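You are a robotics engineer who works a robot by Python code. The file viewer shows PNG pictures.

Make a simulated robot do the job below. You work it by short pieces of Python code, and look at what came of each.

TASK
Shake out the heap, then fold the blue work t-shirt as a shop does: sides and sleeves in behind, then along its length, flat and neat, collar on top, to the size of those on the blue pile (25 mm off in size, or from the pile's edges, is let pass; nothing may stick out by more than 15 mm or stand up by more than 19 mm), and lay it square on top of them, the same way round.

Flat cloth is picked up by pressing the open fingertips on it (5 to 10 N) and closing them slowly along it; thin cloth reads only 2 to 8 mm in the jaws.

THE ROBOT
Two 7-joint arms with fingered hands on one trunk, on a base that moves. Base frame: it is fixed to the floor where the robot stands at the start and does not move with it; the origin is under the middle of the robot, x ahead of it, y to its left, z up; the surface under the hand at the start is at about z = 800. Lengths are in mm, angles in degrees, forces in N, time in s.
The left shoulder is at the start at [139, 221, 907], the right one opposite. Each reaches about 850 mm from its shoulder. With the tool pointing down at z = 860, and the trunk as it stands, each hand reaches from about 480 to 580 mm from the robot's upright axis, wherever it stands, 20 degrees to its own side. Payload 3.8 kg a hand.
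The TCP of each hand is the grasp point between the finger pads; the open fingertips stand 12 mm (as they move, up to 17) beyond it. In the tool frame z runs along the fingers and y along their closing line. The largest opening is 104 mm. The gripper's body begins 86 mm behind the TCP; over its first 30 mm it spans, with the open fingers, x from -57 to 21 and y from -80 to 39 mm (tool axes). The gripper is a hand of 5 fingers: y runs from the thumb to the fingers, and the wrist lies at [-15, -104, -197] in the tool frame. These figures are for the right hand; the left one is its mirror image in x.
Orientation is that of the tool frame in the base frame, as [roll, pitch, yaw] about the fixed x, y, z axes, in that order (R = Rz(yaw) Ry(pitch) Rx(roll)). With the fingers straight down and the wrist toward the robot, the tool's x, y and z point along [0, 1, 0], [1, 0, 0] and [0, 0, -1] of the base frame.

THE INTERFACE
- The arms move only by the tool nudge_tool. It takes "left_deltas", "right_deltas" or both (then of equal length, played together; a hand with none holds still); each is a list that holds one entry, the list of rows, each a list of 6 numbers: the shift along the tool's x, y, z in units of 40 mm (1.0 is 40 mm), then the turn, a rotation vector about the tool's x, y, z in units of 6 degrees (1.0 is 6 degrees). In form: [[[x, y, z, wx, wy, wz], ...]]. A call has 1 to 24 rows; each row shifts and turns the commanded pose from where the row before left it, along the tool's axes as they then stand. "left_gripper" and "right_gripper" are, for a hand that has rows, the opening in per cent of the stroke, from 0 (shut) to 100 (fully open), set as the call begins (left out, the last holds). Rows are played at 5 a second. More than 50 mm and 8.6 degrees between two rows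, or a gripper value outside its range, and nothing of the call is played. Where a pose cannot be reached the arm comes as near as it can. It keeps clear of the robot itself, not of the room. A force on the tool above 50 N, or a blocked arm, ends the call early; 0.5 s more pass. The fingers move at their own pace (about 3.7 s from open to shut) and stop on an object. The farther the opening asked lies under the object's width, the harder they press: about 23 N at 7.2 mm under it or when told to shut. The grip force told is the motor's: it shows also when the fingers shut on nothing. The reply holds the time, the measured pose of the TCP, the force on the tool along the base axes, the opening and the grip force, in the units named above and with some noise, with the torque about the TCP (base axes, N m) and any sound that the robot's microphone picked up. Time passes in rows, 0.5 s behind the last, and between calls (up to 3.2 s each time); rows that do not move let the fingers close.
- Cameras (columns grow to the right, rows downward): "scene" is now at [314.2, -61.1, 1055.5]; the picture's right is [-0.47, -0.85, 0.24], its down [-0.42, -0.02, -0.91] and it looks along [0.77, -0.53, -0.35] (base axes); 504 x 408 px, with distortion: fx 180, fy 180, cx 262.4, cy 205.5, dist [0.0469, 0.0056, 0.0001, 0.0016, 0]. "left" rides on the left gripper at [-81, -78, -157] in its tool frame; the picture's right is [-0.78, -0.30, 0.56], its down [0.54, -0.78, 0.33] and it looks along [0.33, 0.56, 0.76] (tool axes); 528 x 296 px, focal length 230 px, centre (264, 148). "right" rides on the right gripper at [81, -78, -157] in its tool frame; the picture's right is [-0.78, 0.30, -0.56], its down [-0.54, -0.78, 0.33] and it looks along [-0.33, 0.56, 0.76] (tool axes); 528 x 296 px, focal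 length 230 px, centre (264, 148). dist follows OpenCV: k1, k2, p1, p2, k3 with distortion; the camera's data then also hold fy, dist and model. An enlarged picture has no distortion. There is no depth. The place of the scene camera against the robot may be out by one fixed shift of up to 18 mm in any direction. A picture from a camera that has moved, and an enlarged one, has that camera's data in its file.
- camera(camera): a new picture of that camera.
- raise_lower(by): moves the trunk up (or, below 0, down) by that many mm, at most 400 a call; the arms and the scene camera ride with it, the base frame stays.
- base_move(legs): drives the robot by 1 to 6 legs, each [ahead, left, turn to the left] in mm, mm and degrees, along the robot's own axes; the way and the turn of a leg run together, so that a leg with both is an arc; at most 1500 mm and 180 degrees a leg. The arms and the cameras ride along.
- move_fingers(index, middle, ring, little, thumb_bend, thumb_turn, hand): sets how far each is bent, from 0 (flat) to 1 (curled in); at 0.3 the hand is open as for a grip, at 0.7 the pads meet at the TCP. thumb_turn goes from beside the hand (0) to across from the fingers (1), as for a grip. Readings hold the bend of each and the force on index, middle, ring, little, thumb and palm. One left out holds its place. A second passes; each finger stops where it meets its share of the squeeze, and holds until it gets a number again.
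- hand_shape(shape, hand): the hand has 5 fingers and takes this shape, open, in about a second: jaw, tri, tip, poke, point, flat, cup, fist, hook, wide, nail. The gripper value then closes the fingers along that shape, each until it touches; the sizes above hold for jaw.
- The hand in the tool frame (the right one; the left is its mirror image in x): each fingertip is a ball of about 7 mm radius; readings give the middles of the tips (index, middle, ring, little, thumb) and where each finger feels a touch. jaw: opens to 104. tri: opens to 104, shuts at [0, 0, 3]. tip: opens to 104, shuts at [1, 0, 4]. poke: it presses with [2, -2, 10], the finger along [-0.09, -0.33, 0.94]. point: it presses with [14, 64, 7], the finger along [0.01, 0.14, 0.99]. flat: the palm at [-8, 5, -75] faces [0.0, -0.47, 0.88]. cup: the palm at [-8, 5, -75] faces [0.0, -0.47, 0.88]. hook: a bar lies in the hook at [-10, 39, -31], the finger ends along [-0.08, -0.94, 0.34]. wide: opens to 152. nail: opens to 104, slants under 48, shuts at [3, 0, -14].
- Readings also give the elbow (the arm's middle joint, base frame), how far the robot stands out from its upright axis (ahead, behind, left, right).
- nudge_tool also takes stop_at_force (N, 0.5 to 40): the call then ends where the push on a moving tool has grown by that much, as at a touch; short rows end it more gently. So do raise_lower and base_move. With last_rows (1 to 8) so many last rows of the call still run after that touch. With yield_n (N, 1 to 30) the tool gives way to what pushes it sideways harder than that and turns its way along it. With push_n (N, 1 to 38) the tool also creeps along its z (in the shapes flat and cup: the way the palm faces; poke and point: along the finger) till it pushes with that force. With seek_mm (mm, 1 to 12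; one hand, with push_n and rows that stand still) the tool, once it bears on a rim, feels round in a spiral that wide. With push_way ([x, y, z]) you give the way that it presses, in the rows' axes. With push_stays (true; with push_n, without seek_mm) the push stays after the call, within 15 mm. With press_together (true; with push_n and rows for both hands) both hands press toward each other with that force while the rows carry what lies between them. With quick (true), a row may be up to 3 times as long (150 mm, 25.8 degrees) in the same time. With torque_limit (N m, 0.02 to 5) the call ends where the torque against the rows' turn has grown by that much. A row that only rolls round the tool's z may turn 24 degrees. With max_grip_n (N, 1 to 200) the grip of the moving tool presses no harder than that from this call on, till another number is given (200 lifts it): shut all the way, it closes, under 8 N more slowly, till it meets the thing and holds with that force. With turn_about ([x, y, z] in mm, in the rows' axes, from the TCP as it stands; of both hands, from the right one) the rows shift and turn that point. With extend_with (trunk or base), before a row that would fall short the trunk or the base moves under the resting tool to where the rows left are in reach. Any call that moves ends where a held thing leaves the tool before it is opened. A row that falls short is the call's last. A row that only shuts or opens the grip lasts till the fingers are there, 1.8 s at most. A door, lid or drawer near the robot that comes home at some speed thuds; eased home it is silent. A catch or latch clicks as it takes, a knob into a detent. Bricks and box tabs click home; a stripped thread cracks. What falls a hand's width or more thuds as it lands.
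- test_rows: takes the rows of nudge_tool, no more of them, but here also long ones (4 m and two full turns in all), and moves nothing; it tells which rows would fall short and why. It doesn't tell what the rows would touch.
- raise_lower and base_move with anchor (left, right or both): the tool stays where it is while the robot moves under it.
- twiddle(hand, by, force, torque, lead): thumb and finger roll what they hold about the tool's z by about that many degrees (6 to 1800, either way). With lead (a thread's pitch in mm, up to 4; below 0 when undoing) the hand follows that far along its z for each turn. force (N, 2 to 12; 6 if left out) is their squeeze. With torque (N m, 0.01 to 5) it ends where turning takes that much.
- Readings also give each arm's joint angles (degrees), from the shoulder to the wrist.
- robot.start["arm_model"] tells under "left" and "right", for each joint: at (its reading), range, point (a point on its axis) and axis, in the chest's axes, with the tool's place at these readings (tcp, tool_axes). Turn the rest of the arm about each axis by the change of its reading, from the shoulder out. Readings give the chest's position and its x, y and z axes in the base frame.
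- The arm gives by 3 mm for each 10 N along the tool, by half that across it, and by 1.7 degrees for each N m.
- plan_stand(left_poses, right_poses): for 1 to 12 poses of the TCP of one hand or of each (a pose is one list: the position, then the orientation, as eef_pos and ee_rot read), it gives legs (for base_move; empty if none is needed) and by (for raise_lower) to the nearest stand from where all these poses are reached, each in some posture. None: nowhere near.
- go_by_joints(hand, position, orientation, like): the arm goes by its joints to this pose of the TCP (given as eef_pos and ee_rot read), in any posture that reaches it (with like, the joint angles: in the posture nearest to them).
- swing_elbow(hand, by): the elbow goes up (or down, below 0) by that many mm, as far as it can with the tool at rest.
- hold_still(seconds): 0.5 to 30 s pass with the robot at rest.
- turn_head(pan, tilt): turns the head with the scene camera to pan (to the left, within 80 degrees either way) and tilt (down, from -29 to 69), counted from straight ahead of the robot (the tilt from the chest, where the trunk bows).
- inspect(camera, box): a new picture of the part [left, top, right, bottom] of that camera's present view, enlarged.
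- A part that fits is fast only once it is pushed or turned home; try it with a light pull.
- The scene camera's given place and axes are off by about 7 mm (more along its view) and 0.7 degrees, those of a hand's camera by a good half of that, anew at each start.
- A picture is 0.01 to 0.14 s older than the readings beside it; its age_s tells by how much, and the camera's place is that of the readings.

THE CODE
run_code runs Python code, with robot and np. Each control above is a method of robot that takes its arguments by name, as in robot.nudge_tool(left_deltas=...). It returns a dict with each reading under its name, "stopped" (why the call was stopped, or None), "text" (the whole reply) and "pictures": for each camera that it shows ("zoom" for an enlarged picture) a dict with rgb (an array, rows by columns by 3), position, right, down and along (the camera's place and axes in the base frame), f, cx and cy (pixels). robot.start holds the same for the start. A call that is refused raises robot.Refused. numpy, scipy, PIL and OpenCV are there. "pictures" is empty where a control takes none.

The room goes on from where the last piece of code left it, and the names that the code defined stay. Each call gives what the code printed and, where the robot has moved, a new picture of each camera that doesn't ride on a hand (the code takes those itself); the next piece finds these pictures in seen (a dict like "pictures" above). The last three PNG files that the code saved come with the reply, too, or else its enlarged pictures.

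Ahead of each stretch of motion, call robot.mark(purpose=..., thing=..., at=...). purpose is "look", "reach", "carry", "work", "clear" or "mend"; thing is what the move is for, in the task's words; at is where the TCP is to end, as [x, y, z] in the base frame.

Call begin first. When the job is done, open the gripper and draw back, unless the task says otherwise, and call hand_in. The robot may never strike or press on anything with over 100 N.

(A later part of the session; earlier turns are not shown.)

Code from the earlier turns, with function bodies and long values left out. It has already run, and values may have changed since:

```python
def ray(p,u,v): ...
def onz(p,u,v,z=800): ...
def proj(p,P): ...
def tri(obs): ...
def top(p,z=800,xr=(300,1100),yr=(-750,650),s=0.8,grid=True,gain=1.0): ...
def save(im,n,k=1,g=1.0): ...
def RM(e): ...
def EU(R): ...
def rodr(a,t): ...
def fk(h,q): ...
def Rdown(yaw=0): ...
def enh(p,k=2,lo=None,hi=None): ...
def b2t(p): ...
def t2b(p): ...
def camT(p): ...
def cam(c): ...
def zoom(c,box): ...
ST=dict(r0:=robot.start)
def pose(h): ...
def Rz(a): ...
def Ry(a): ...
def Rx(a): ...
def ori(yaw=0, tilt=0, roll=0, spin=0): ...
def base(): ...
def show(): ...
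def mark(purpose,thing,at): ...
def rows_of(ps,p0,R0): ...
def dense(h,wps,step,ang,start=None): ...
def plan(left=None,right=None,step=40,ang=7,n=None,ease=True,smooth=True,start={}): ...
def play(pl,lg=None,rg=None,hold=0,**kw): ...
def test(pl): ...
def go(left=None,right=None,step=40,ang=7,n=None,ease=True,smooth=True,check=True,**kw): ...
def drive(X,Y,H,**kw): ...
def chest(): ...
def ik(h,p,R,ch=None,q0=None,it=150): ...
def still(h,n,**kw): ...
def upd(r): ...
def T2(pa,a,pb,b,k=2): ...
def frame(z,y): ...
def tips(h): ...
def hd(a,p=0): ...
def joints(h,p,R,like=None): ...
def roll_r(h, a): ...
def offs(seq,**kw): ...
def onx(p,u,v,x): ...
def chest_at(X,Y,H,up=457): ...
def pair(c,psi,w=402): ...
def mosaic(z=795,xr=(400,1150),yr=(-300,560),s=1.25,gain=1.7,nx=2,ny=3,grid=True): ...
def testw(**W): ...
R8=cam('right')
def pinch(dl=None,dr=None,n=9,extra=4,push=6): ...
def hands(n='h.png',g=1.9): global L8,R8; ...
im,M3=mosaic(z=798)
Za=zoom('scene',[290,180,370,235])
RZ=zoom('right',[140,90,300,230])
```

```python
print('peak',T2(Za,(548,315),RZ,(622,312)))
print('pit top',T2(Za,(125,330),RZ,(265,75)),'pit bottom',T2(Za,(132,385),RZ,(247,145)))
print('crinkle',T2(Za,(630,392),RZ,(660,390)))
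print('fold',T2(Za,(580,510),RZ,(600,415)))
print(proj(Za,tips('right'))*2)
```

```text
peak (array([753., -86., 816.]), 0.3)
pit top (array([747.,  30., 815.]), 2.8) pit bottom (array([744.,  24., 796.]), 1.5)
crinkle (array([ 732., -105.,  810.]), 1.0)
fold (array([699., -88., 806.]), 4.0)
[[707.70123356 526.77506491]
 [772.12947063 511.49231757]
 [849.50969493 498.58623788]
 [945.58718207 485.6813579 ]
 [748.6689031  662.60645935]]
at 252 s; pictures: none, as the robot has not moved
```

```python
mark('mend','sleeve of the blue work t-shirt',[749,-80,815])
go(right=[([710,-90,862],ori(5,20)),([749,-80,845],ori(0)),([749,-80,815],ori(0))],left=[([690,450,880],ori(-15,30)),([660,480,910],ori(-20,20)),([650,490,920],ori(-20,15))],step=22,ang=7,rg=36);show()
upd(robot.nudge_tool(right_deltas=[[[0,-2/40,0,0,0,0]]*7+[[0.]*6]*3],right_gripper=0));show();print(ST['right_fingertips'])
go(right=[([722,-78,838],ori(0,8))],step=15)
hands();Za=zoom('scene',[280,170,390,245]);save(enh(Za),'z.png')
```

```text
t=254.8 stop=None base=[235.5 154.4   0. ] trunk=[-271.0, 186.0]
 l p=[650.9 489.9 919.8] z=[ 0.24 -0.09 -0.97] y=[ 0.91 -0.33  0.26] F=[-0.  -0.2 -0.1] open=19.7 grip=0.1 ff=[0.0, 0.0, 0.0, 0.0, 0.0, 0.0] q=[6, 117, -37, 129, -36, -10, 134]
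 r p=[749.4 -79.5 814.4] z=[-0. -0. -1.] y=[ 1.  0. -0.] F=[-0.5 -0.1  0.1] open=36.0 grip=0.0 ff=[0.0, 0.1, 0.0, 0.0, 0.1, 0.0] q=[12, 13, -4, 107, 10, -76, 8]

t=257.2 stop=None base=[235.5 154.4   0. ] trunk=[-271.0, 186.0]
 l p=[650.9 489.8 919.7] z=[ 0.25 -0.09 -0.97] y=[ 0.91 -0.33  0.26] F=[-0.2 -0.2  0. ] open=19.7 grip=0.0 ff=[0.0, 0.0, 0.1, 0.0, 0.0, 0.1] q=[6, 117, -37, 129, -36, -10, 134]
 r p=[735.3 -79.9 814.4] z=[-0. -0. -1.] y=[ 1.  0. -0.] F=[0.1 0.1 0.3] open=0.0 grip=22.9 ff=[0.1, 0.0, 0.1, 0.0, 0.0, 0.0] q=[9, 14, -3, 110, 10, -76, 8]

[[8.0, 5.0, 5.2], [-10.5, 4.7, 6.2], [-28.0, -1.2, 0.0], [-42.5, 1.2, -11.5], [0.3, -1.8, 3.2]]
at 260 s; pictures: scene, h.png, z.png
```

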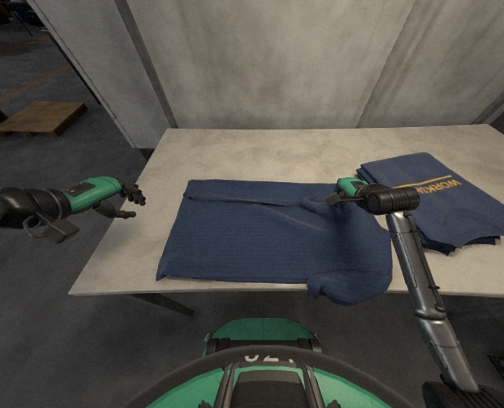

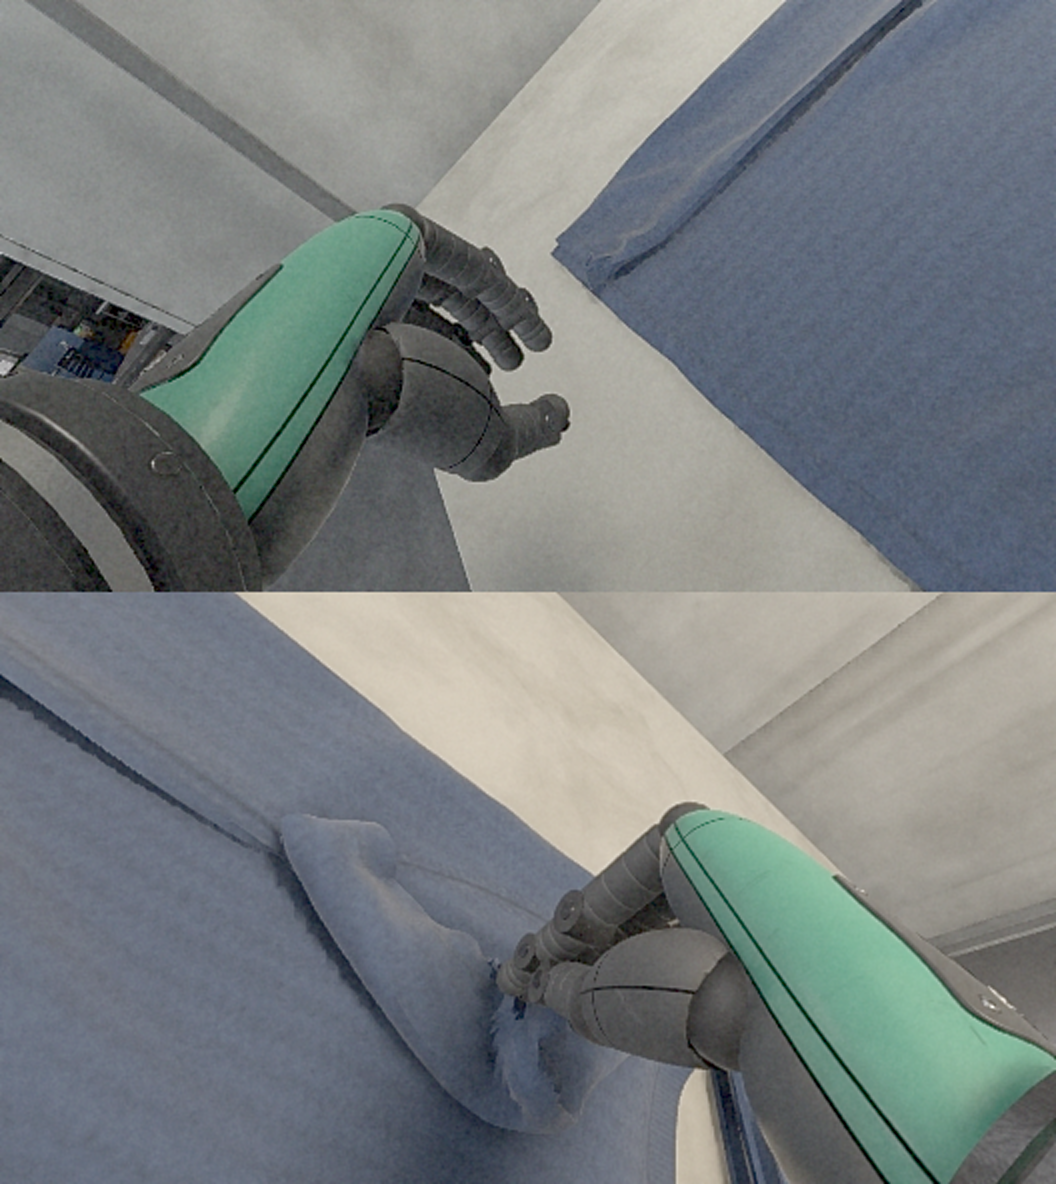

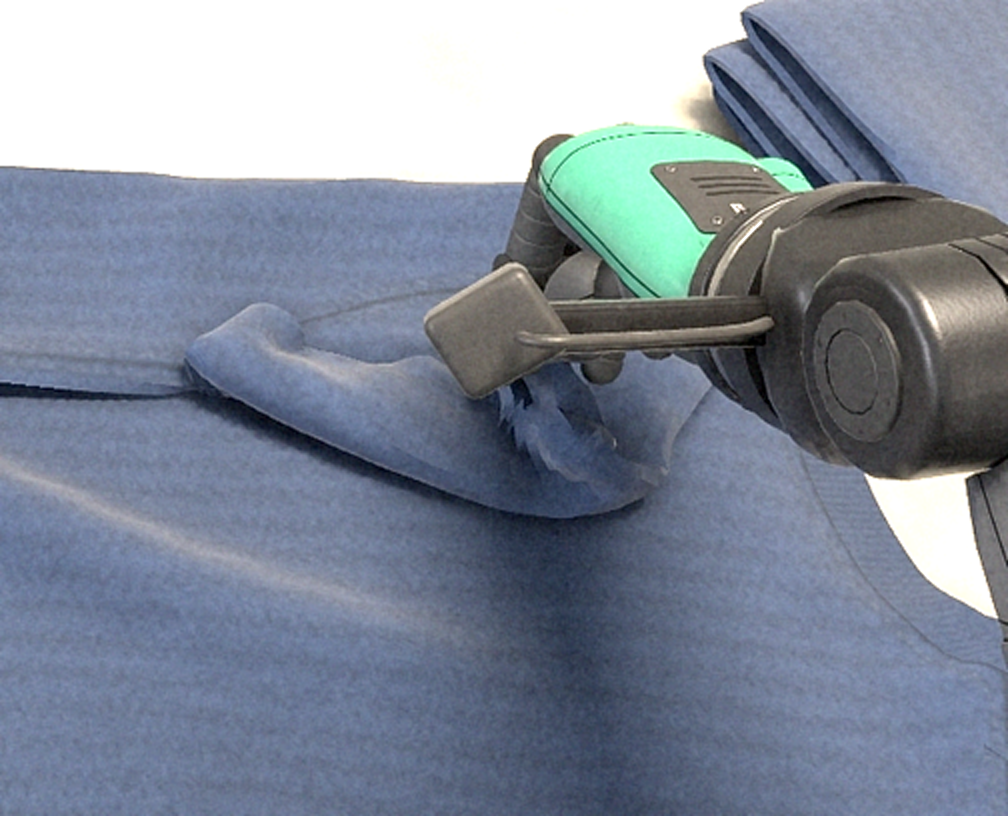

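```python
save(zoom('right',[190,140,330,280]),'r.png',2,2.2)
```

```text
at 263 s; pictures: r.png
```

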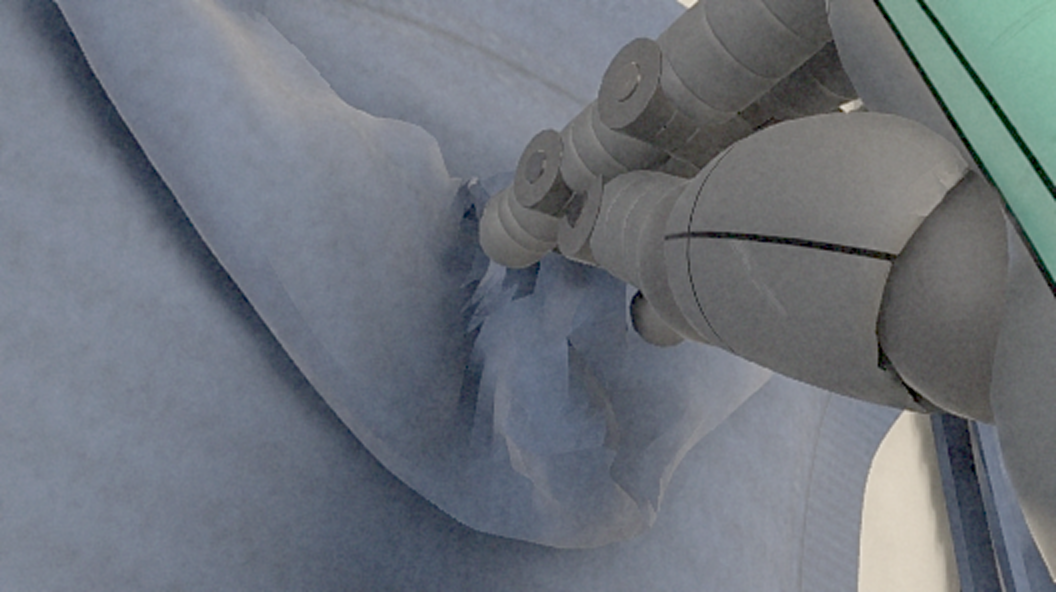

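```python
RZ=zoom('right',[110,60,370,296])
save(top([R8,RZ],z=808,xr=(620,880),yr=(-220,80),s=3,gain=2),'t.png');print(R8['position'],tips('right').round())
```

```text
[622.21317563   2.72104149 982.7       ] [[ 723.  -71.  834.]
 [ 728.  -91.  833.]
 [ 721. -107.  838.]
 [ 722. -121.  850.]
 [ 725.  -80.  837.]]
at 266 s; pictures: t.png
```

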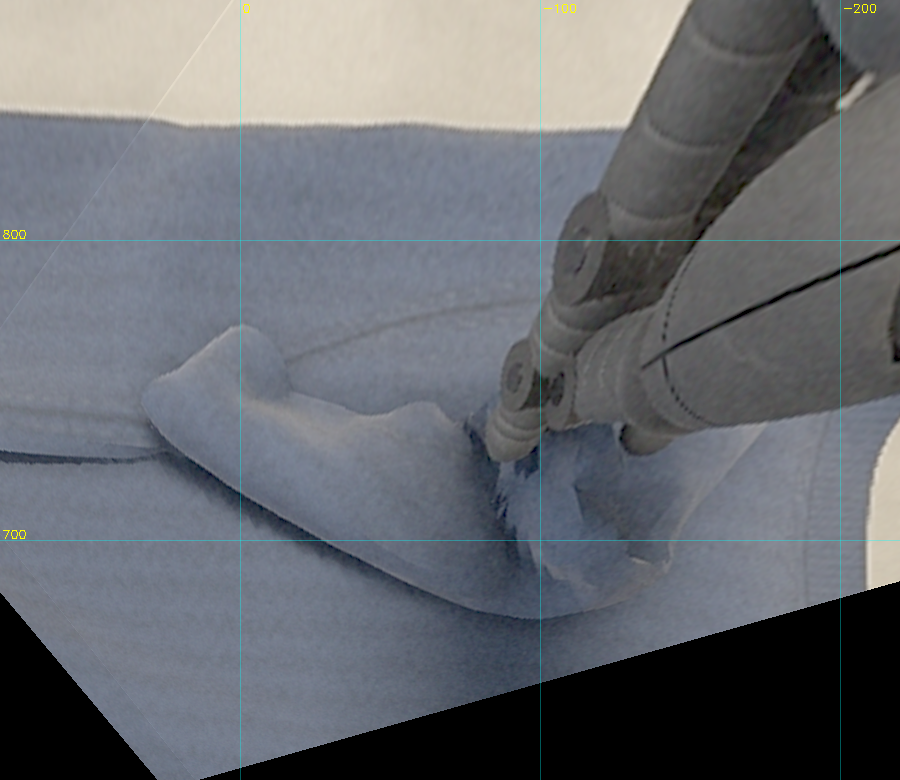

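```python
mark('mend','sleeve of the blue work t-shirt',[640,0,811])
go(right=[([765,-62,835],ori(-15,0)),([768,-60,811.5],ori(-25,0))],step=20);show()
go(right=[([700,-28,811],ori(-25,0)),([645,-2,810.5],ori(-20,0))],step=12);show()
go(right=[([625,-30,860],ori(-5,10)),([640,-160,950],ori(20,20))],step=30)
im,M3=mosaic(z=798);save(im,'t.png')
Za=zoom('scene',[280,175,390,250]);save(enh(Za),'z.png')
```

```text
t=267.8 stop=None base=[235.5 154.4   0. ] trunk=[-271.0, 186.0]
 l p=[650.9 489.8 919.7] z=[ 0.25 -0.09 -0.97] y=[ 0.91 -0.33  0.26] F=[-0.5 -0.1  0.2] open=19.7 grip=0.1 ff=[0.0, 0.0, 0.1, 0.0, 0.0, 0.0] q=[6, 117, -37, 129, -36, -10, 133]
 r p=[768.3 -59.5 812.5] z=[-0. -0. -1.] y=[ 0.91 -0.42  0.  ] F=[ 0.  -0.6  2.1] open=0.0 grip=23.4 ff=[0.0, 0.0, 0.0, 0.0, 0.0, 0.0] q=[18, 12, -15, 102, -9, -82, 40]

t=271.0 stop=None base=[235.5 154.4   0. ] trunk=[-271.0, 186.0]
 l p=[650.7 489.8 919.8] z=[ 0.25 -0.09 -0.97] y=[ 0.91 -0.33  0.26] F=[-0.3 -0.2  0.2] open=19.7 grip=0.0 ff=[0.0, 0.1, 0.0, 0.1, 0.0, 0.1] q=[6, 117, -37, 129, -36, -10, 133]
 r p=[646.9  -2.5 813.3] z=[ 0.01 -0.   -1.  ] y=[ 0.94 -0.35  0.01] F=[ 2.6 -1.2  6.4] open=0.0 grip=22.8 ff=[0.0, 0.0, 0.0, 0.0, 0.0, 0.1] q=[-2, 13, -22, 125, -16, -87, 44]
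at 276 s; pictures: scene, t.png, z.png
```

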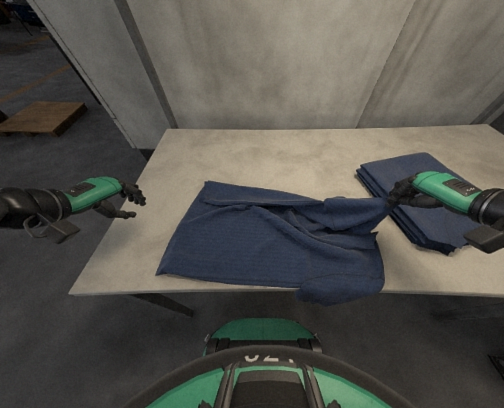

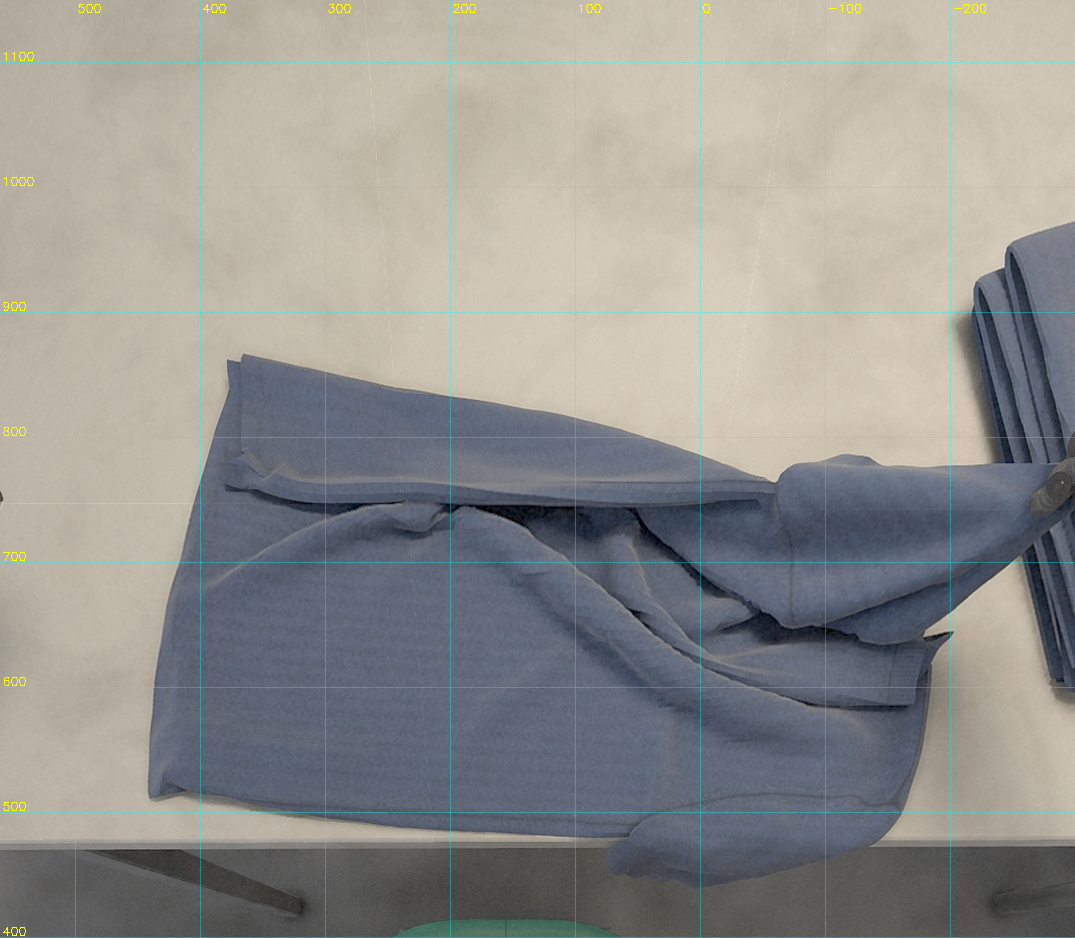

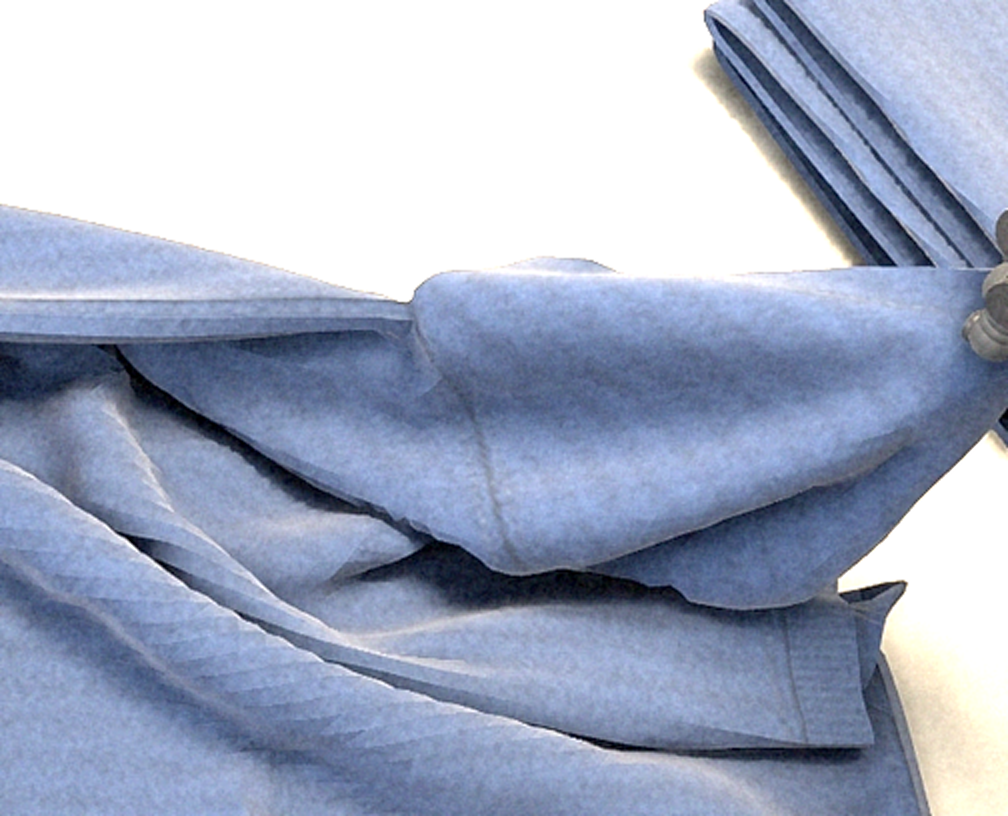

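```python
mark('mend','blue work t-shirt (spread it again)',[1060,-55,845])
pl=plan(right=[([800,-110,935],ori(10,15))],step=25);print(test(pl));play(pl)
upd(robot.raise_lower(by=-120,anchor='both'))
go(right=[([950,-70,890],ori(0,15)),([1050,-55,850],ori(0,25))],step=22);show()
im,M3=mosaic(z=797);save(im,'t.png');hands()
```

```text
(8, 'every row is in reach')
t=283.8 stop=None base=[235.5 154.4   0. ] trunk=[-151.0, 306.0]
 l p=[650.6 489.8 919.6] z=[ 0.24 -0.09 -0.97] y=[ 0.91 -0.33  0.26] F=[-0.7 -0.1 -0.2] open=19.7 grip=0.2 ff=[0.0, 0.0, 0.0, 0.1, 0.1, 0.1] q=[46, 136, -47, 140, -34, 9, 143]
 r p=[1049.7  -54.4  847.8] z=[ 0.42 -0.   -0.91] y=[0.91 0.01 0.42] F=[ 0.1  0.4 -0.3] open=0.0 grip=22.9 ff=[0.0, 0.0, 0.0, 0.0, 0.0, 0.0] q=[70, 21, -35, 61, 19, -46, 24]
at 286 s; pictures: scene, t.png, h.png
```

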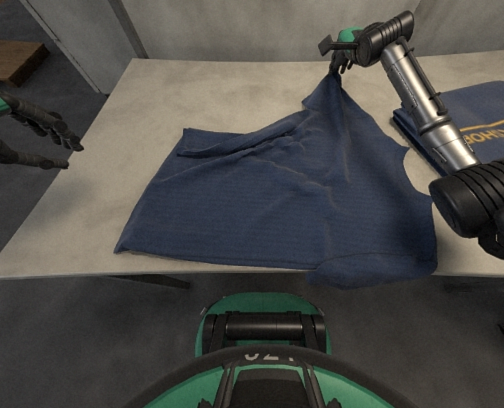

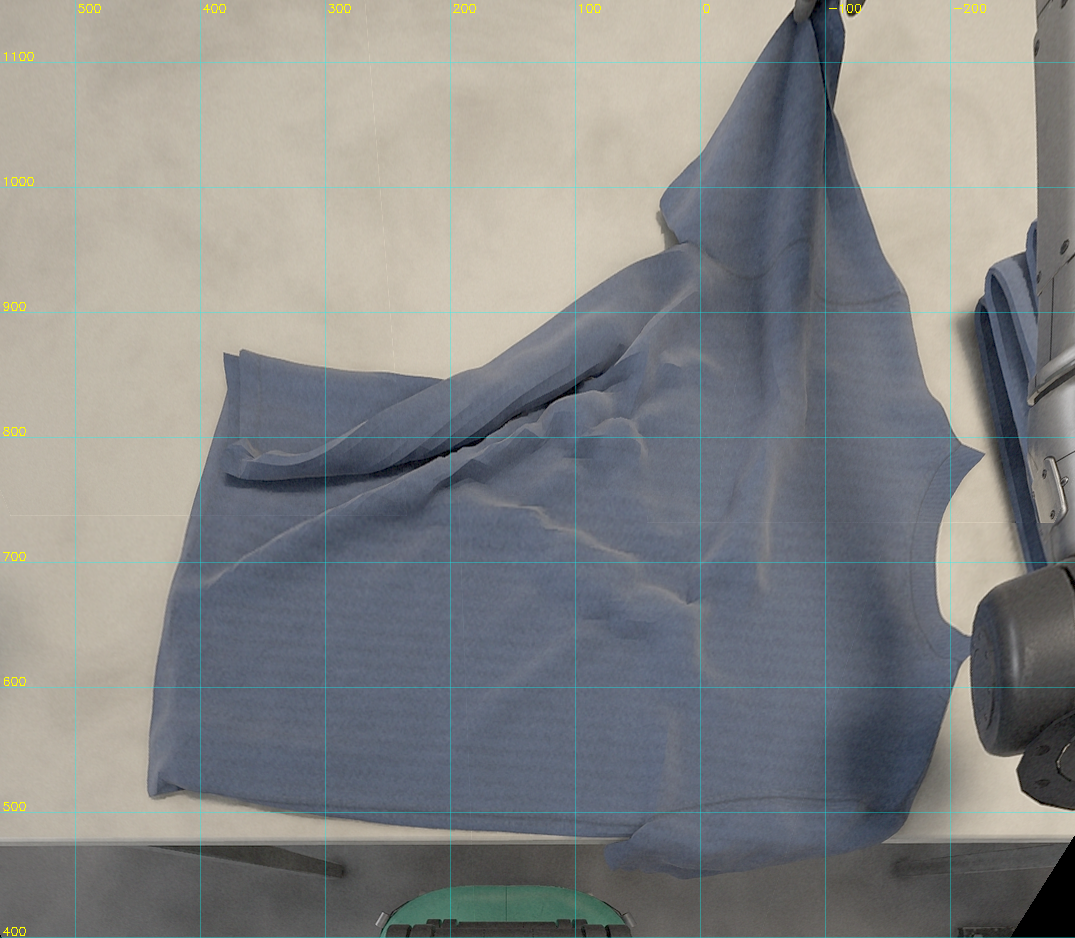

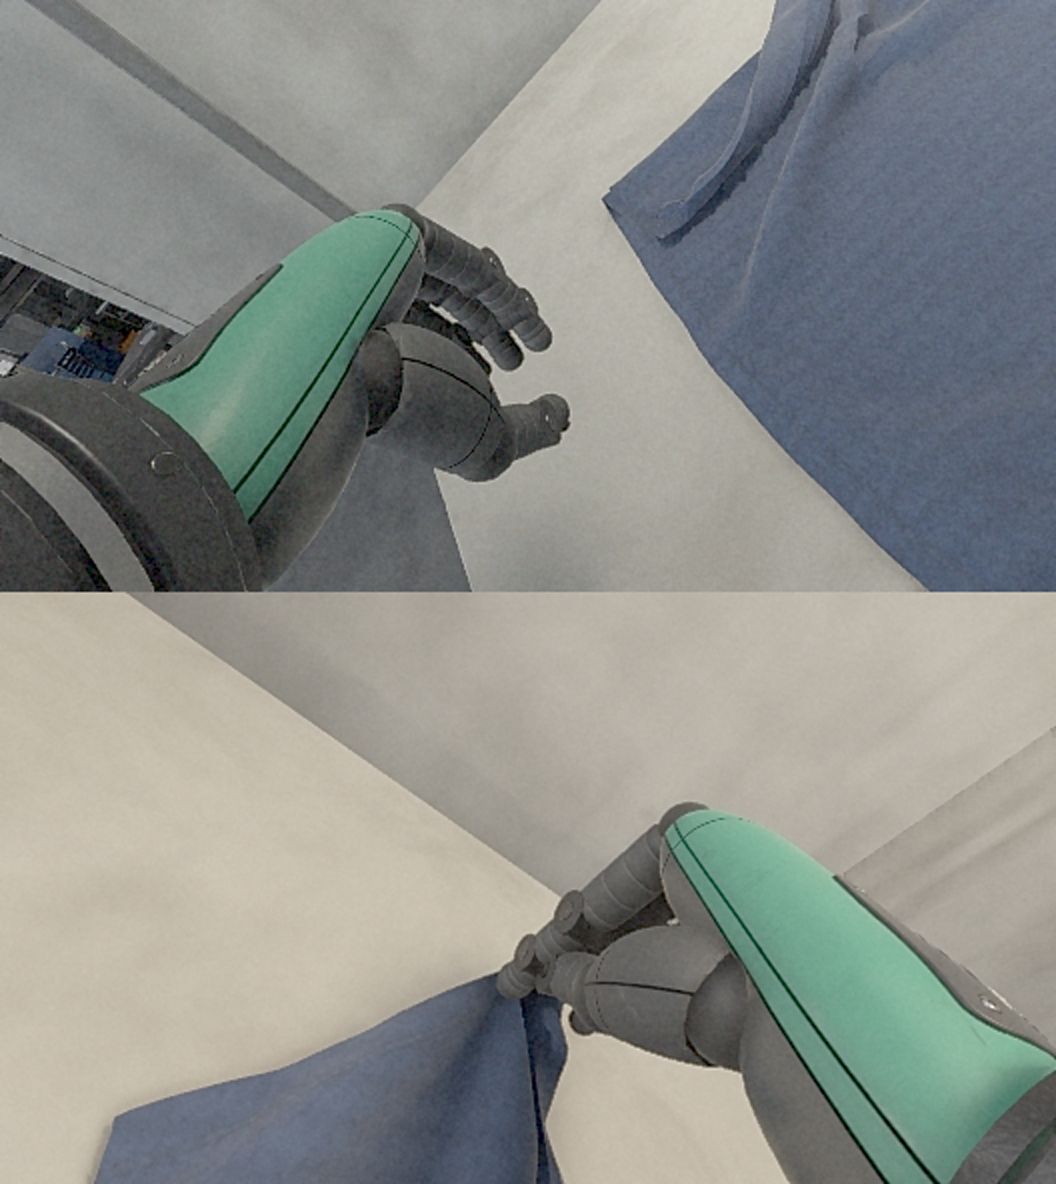

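```python
mark('mend','hem of the blue work t-shirt',[830,412,820])
pl=plan(left=[([760,400,890],ori(-10,8)),([812,345,850],ori(0)),([812,343,826],ori(0))],step=28);t=test(pl);print(t)
if 'fall short' in t[1]:
    q,e,a,_=ik('left',[812,345,870],ori(0),q0=[50,45,-30,110,50,-70,20]);print(q.round())
    joints('left',[812,345,870],ori(0),q);go(left=[([812,343,826],ori(0))],step=25,lg=40)
else: play(pl,lg=40)
still('left',4,push_n=4);show()
go(left=[(pose('left')[0]+[24,62,0],ori(3))],step=10,push_n=4);show()
im,M3=mosaic(z=797);save(im,'t.png')
```

```text
(11, 'every row is in reach')
t=290.5 stop=None base=[235.5 154.4   0. ] trunk=[-151.0, 306.0]
 l p=[812.7 343.1 820.2] z=[ 0. -0. -1.] y=[1. 0. 0.] F=[-0.5  0.5  0.7] open=41.5 grip=0.1 ff=[0.0, 0.0, 0.1, 0.0, 0.0, 0.1] q=[-34, 143, 30, 112, 66, -36, 85]
 r p=[1049.3  -54.8  847.1] z=[ 0.42 -0.   -0.91] y=[0.91 0.01 0.42] F=[ 0.3  0.6 -0.8] open=0.0 grip=22.6 ff=[0.1, 0.0, 0.0, 0.1, 0.0, 0.1] q=[70, 21, -35, 62, 19, -46, 24]

t=292.8 stop=None base=[235.5 154.4   0. ] trunk=[-151.0, 306.0]
 l p=[836.4 405.  817.9] z=[ 0.  0. -1.] y=[1.   0.05 0.  ] F=[-0.9 -1.1  3.2] open=42.2 grip=0.2 ff=[0.1, 0.0, 0.0, 0.0, 0.1, 0.0] q=[-33, 139, 26, 106, 70, -33, 76]
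 r p=[1049.1  -54.7  847.3] z=[ 0.42 -0.   -0.91] y=[0.91 0.01 0.42] F=[ 0.2  0.8 -0.7] open=0.0 grip=22.7 ff=[0.0, 0.0, 0.0, 0.1, 0.0, 0.1] q=[70, 21, -35, 62, 19, -46, 24]
at 294 s; pictures: scene, t.png
```

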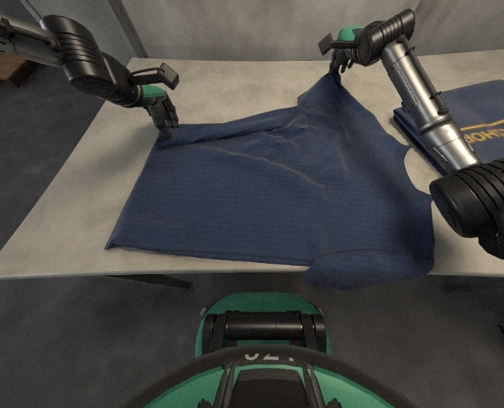

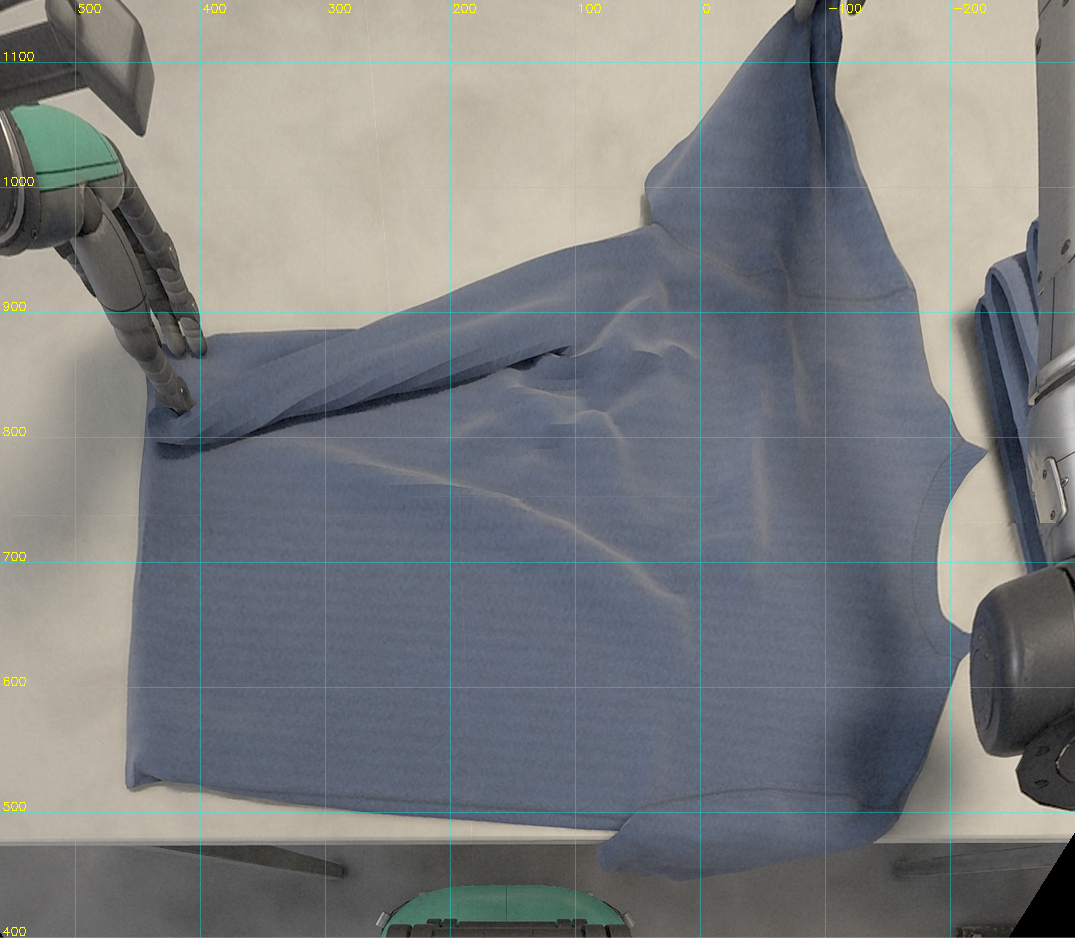

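```python
pl_,Rl=pose('left')
go(left=[(pl_+[6,28,-1.2],Rl)],right=[([1090,-58,838],ori(0,32))],step=8);show()
im,M3=mosaic(z=797);save(im,'t.png')
```

```text
t=295.8 stop=None base=[235.5 154.4   0. ] trunk=[-151.0, 306.0]
 l p=[842.8 431.5 818. ] z=[ 0. -0. -1.] y=[1.   0.05 0.  ] F=[-0.4 -1.9  5.5] open=39.8 grip=0.1 ff=[0.1, 0.1, 0.0, 0.0, 0.1, 0.0] q=[-37, 131, 31, 104, 71, -36, 67]
 r p=[1090.5  -58.3  838.7] z=[ 0.53  0.   -0.85] y=[ 0.85 -0.    0.53] F=[-0.6  1.7 -0.1] open=0.0 grip=23.3 ff=[0.0, 0.0, 0.0, 0.0, 0.0, 0.0] q=[73, 15, -35, 46, 13, -30, 26]
at 297 s; pictures: scene, t.png
```

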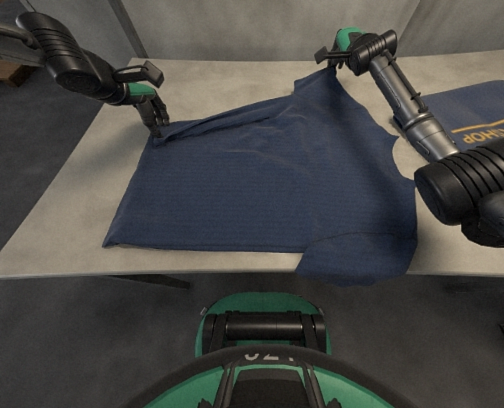

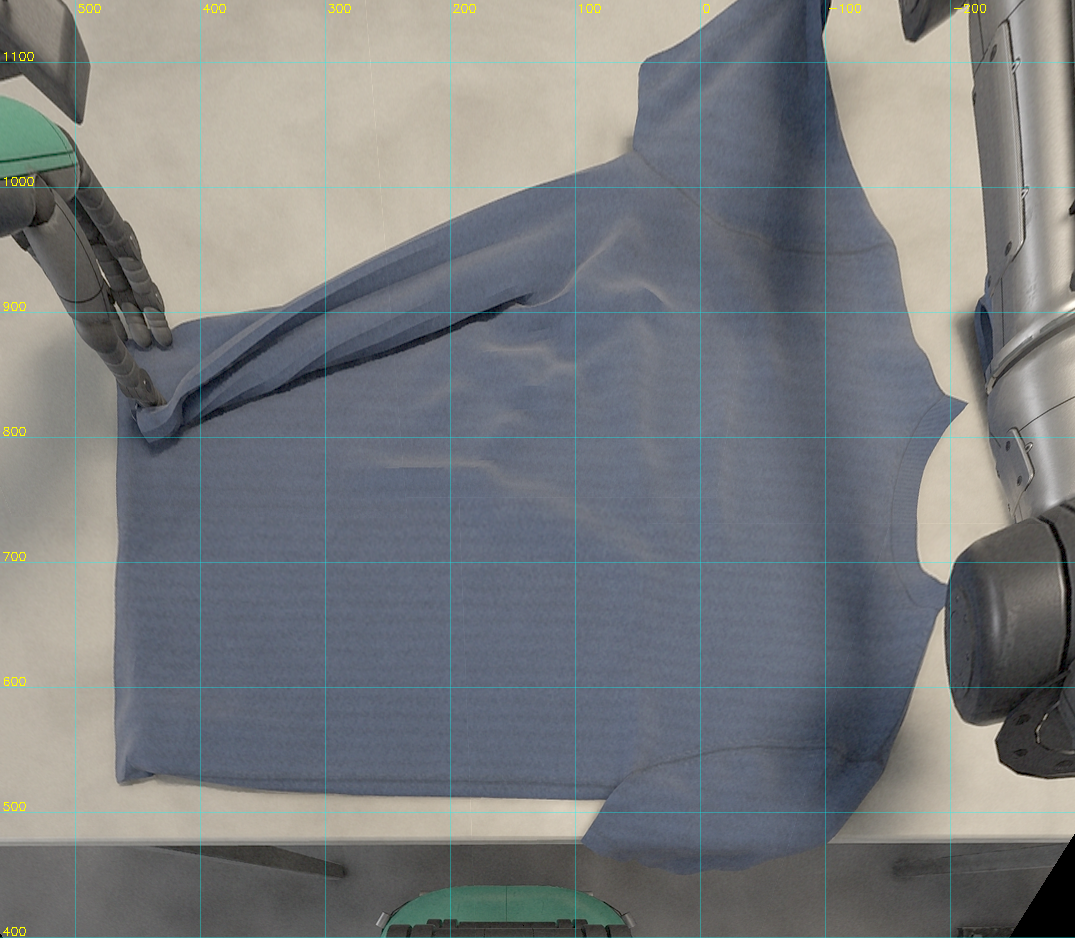

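```python
mark('work','far side and sleeve of the blue work t-shirt (fold in)',[688,-62,828])
go(right=[([1030,-58,900],ori(0,25)),([900,-60,965],ori(0,20))],step=25)
upd(robot.raise_lower(by=120,anchor='both'))
go(right=[([790,-62,940],ori(5,35)),([705,-64,870],ori(10,48))],step=22);show()
im,M3=mosaic(z=798);save(im,'t.png');hands()
```

```text
t=305.4 stop=None base=[235.5 154.4   0. ] trunk=[-256.0, 200.0]
 l p=[842.5 433.6 817.9] z=[-0.  0. -1.] y=[ 1.    0.05 -0.  ] F=[-0.7 -0.9  4.9] open=42.5 grip=0.0 ff=[0.0, 0.0, 0.1, 0.0, 0.0, 0.0] q=[-66, 141, 33, 86, 60, -25, 79]
 r p=[705.3 -64.4 871.4] z=[ 0.73  0.13 -0.67] y=[0.66 0.12 0.74] F=[ 0.3  0.2 -0.1] open=0.0 grip=23.0 ff=[0.0, 0.1, 0.0, 0.1, 0.1, 0.1] q=[-22, 33, -4, 125, -37, -13, 64]
at 306 s; pictures: scene, t.png, h.png
```

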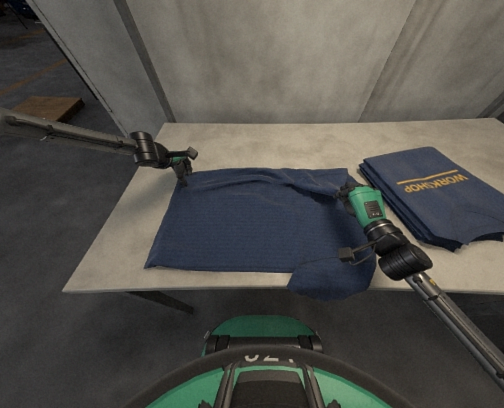

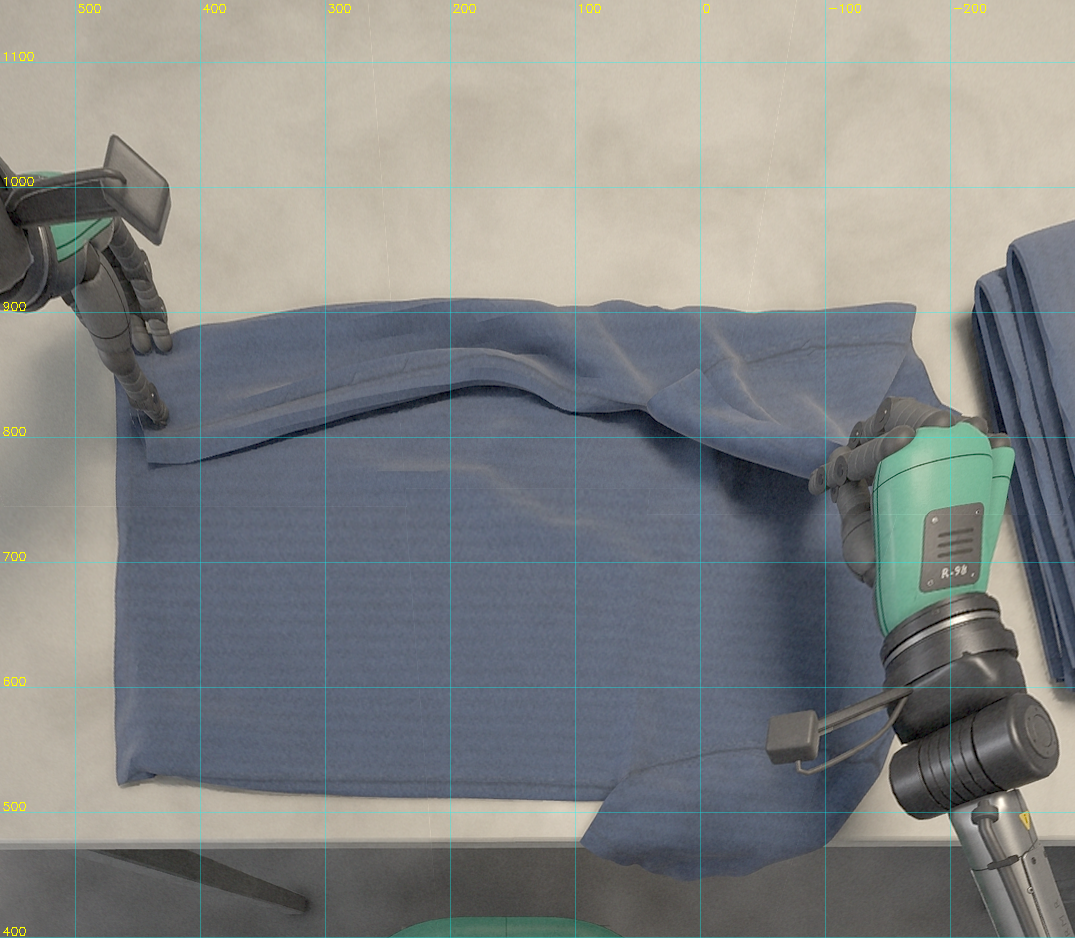

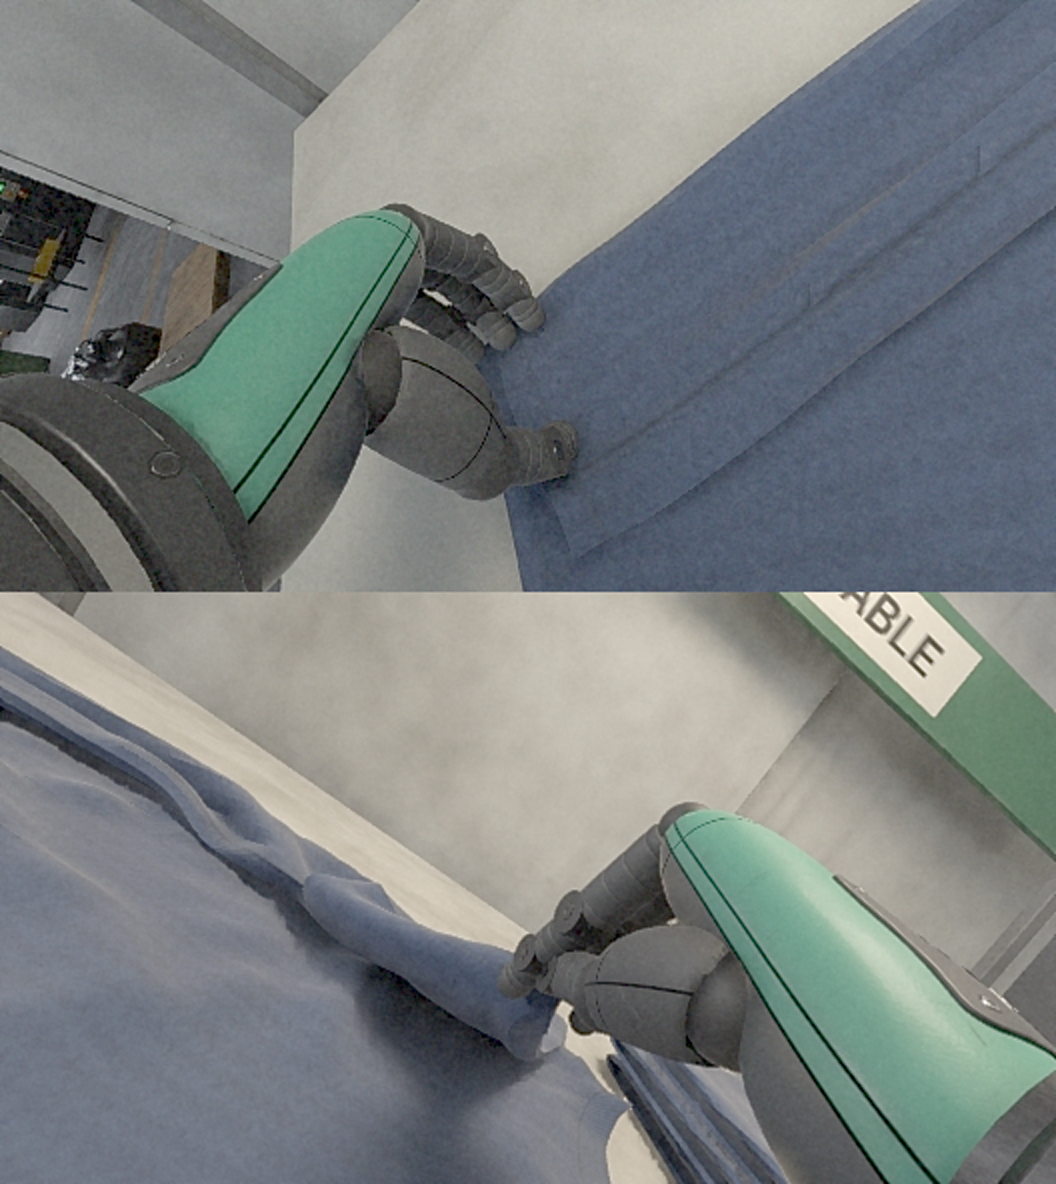

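```python
go(right=[([680,-88,850],ori(12,48)),([668,-90,828],ori(12,48))],step=10);show()
im,M3=mosaic(z=798);save(im,'t.png');hands()
```

```text
t=308.3 stop=None base=[235.5 154.4   0. ] trunk=[-256.0, 200.0]
 l p=[842.6 433.8 817.8] z=[-0.  0. -1.] y=[ 1.    0.05 -0.  ] F=[-0.2 -0.5  4.3] open=43.2 grip=0.2 ff=[0.0, 0.0, 0.1, 0.0, 0.0, 0.0] q=[-66, 141, 33, 86, 60, -25, 79]
 r p=[667.8 -89.7 827.2] z=[ 0.73  0.16 -0.67] y=[0.65 0.14 0.74] F=[ 0.3  0.9 -0.4] open=0.0 grip=24.0 ff=[0.1, 0.0, 0.0, 0.1, 0.0, 0.0] q=[-31, 24, 5, 120, -40, 4, 62]
at 308 s; pictures: scene, t.png, h.png
```

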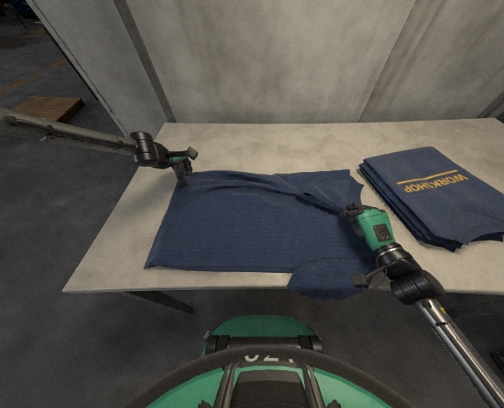

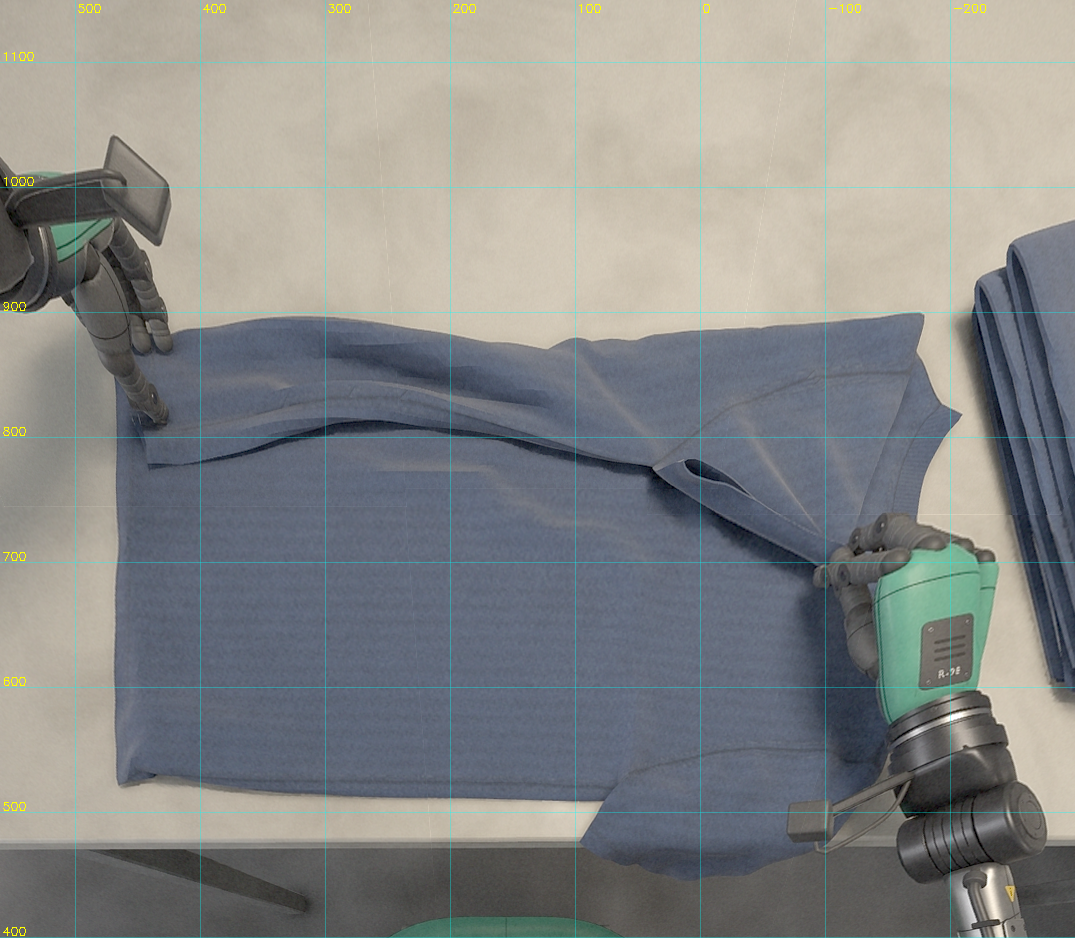

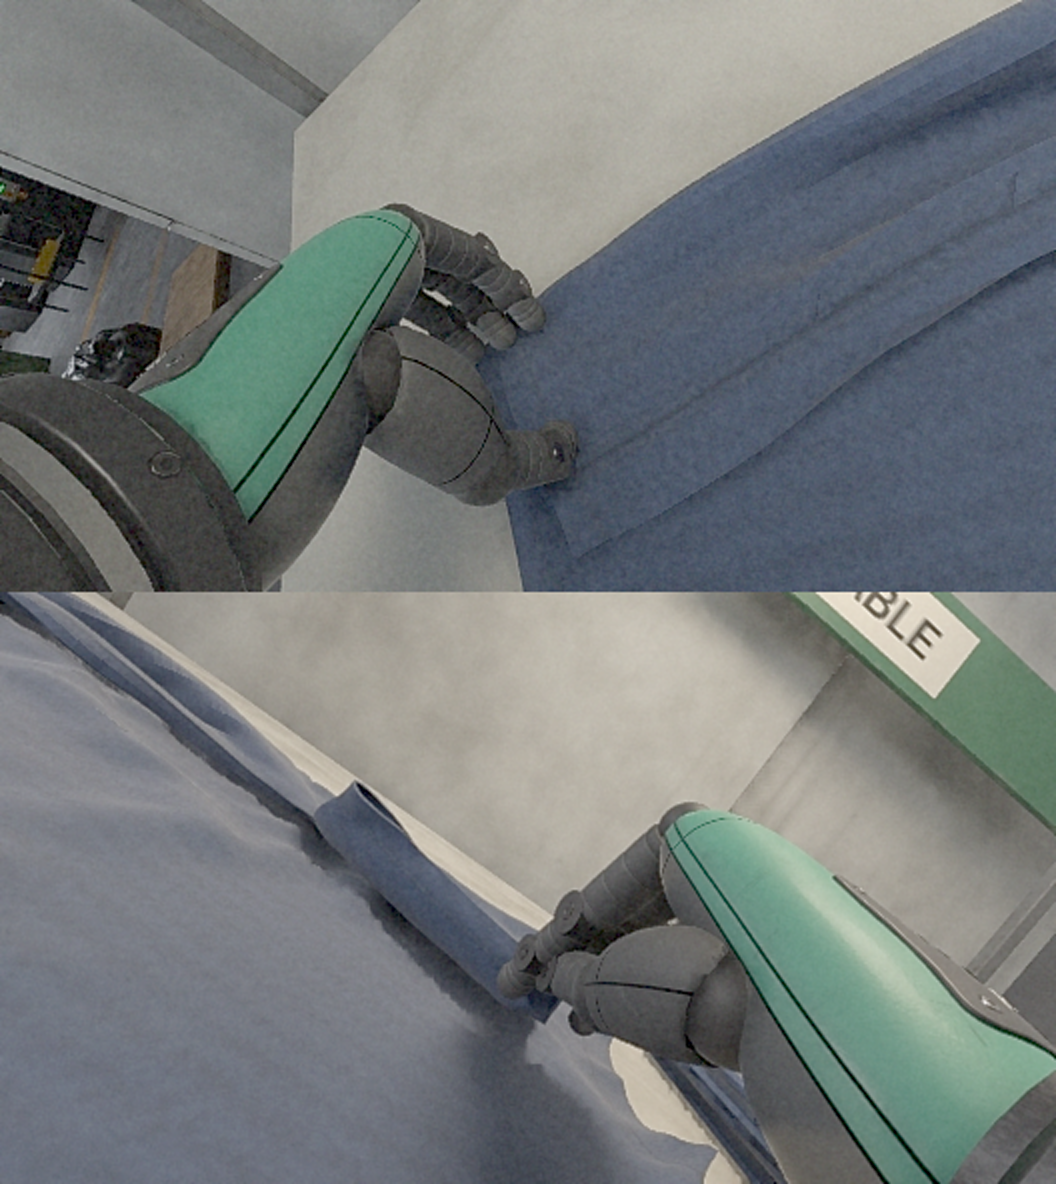

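```python
go(right=[([655,-62,826],ori(8,48))],step=8)
im,M3=mosaic(z=798);save(im,'t0.png');hands()
```

```text
at 310 s; pictures: scene, t0.png, h.png
```

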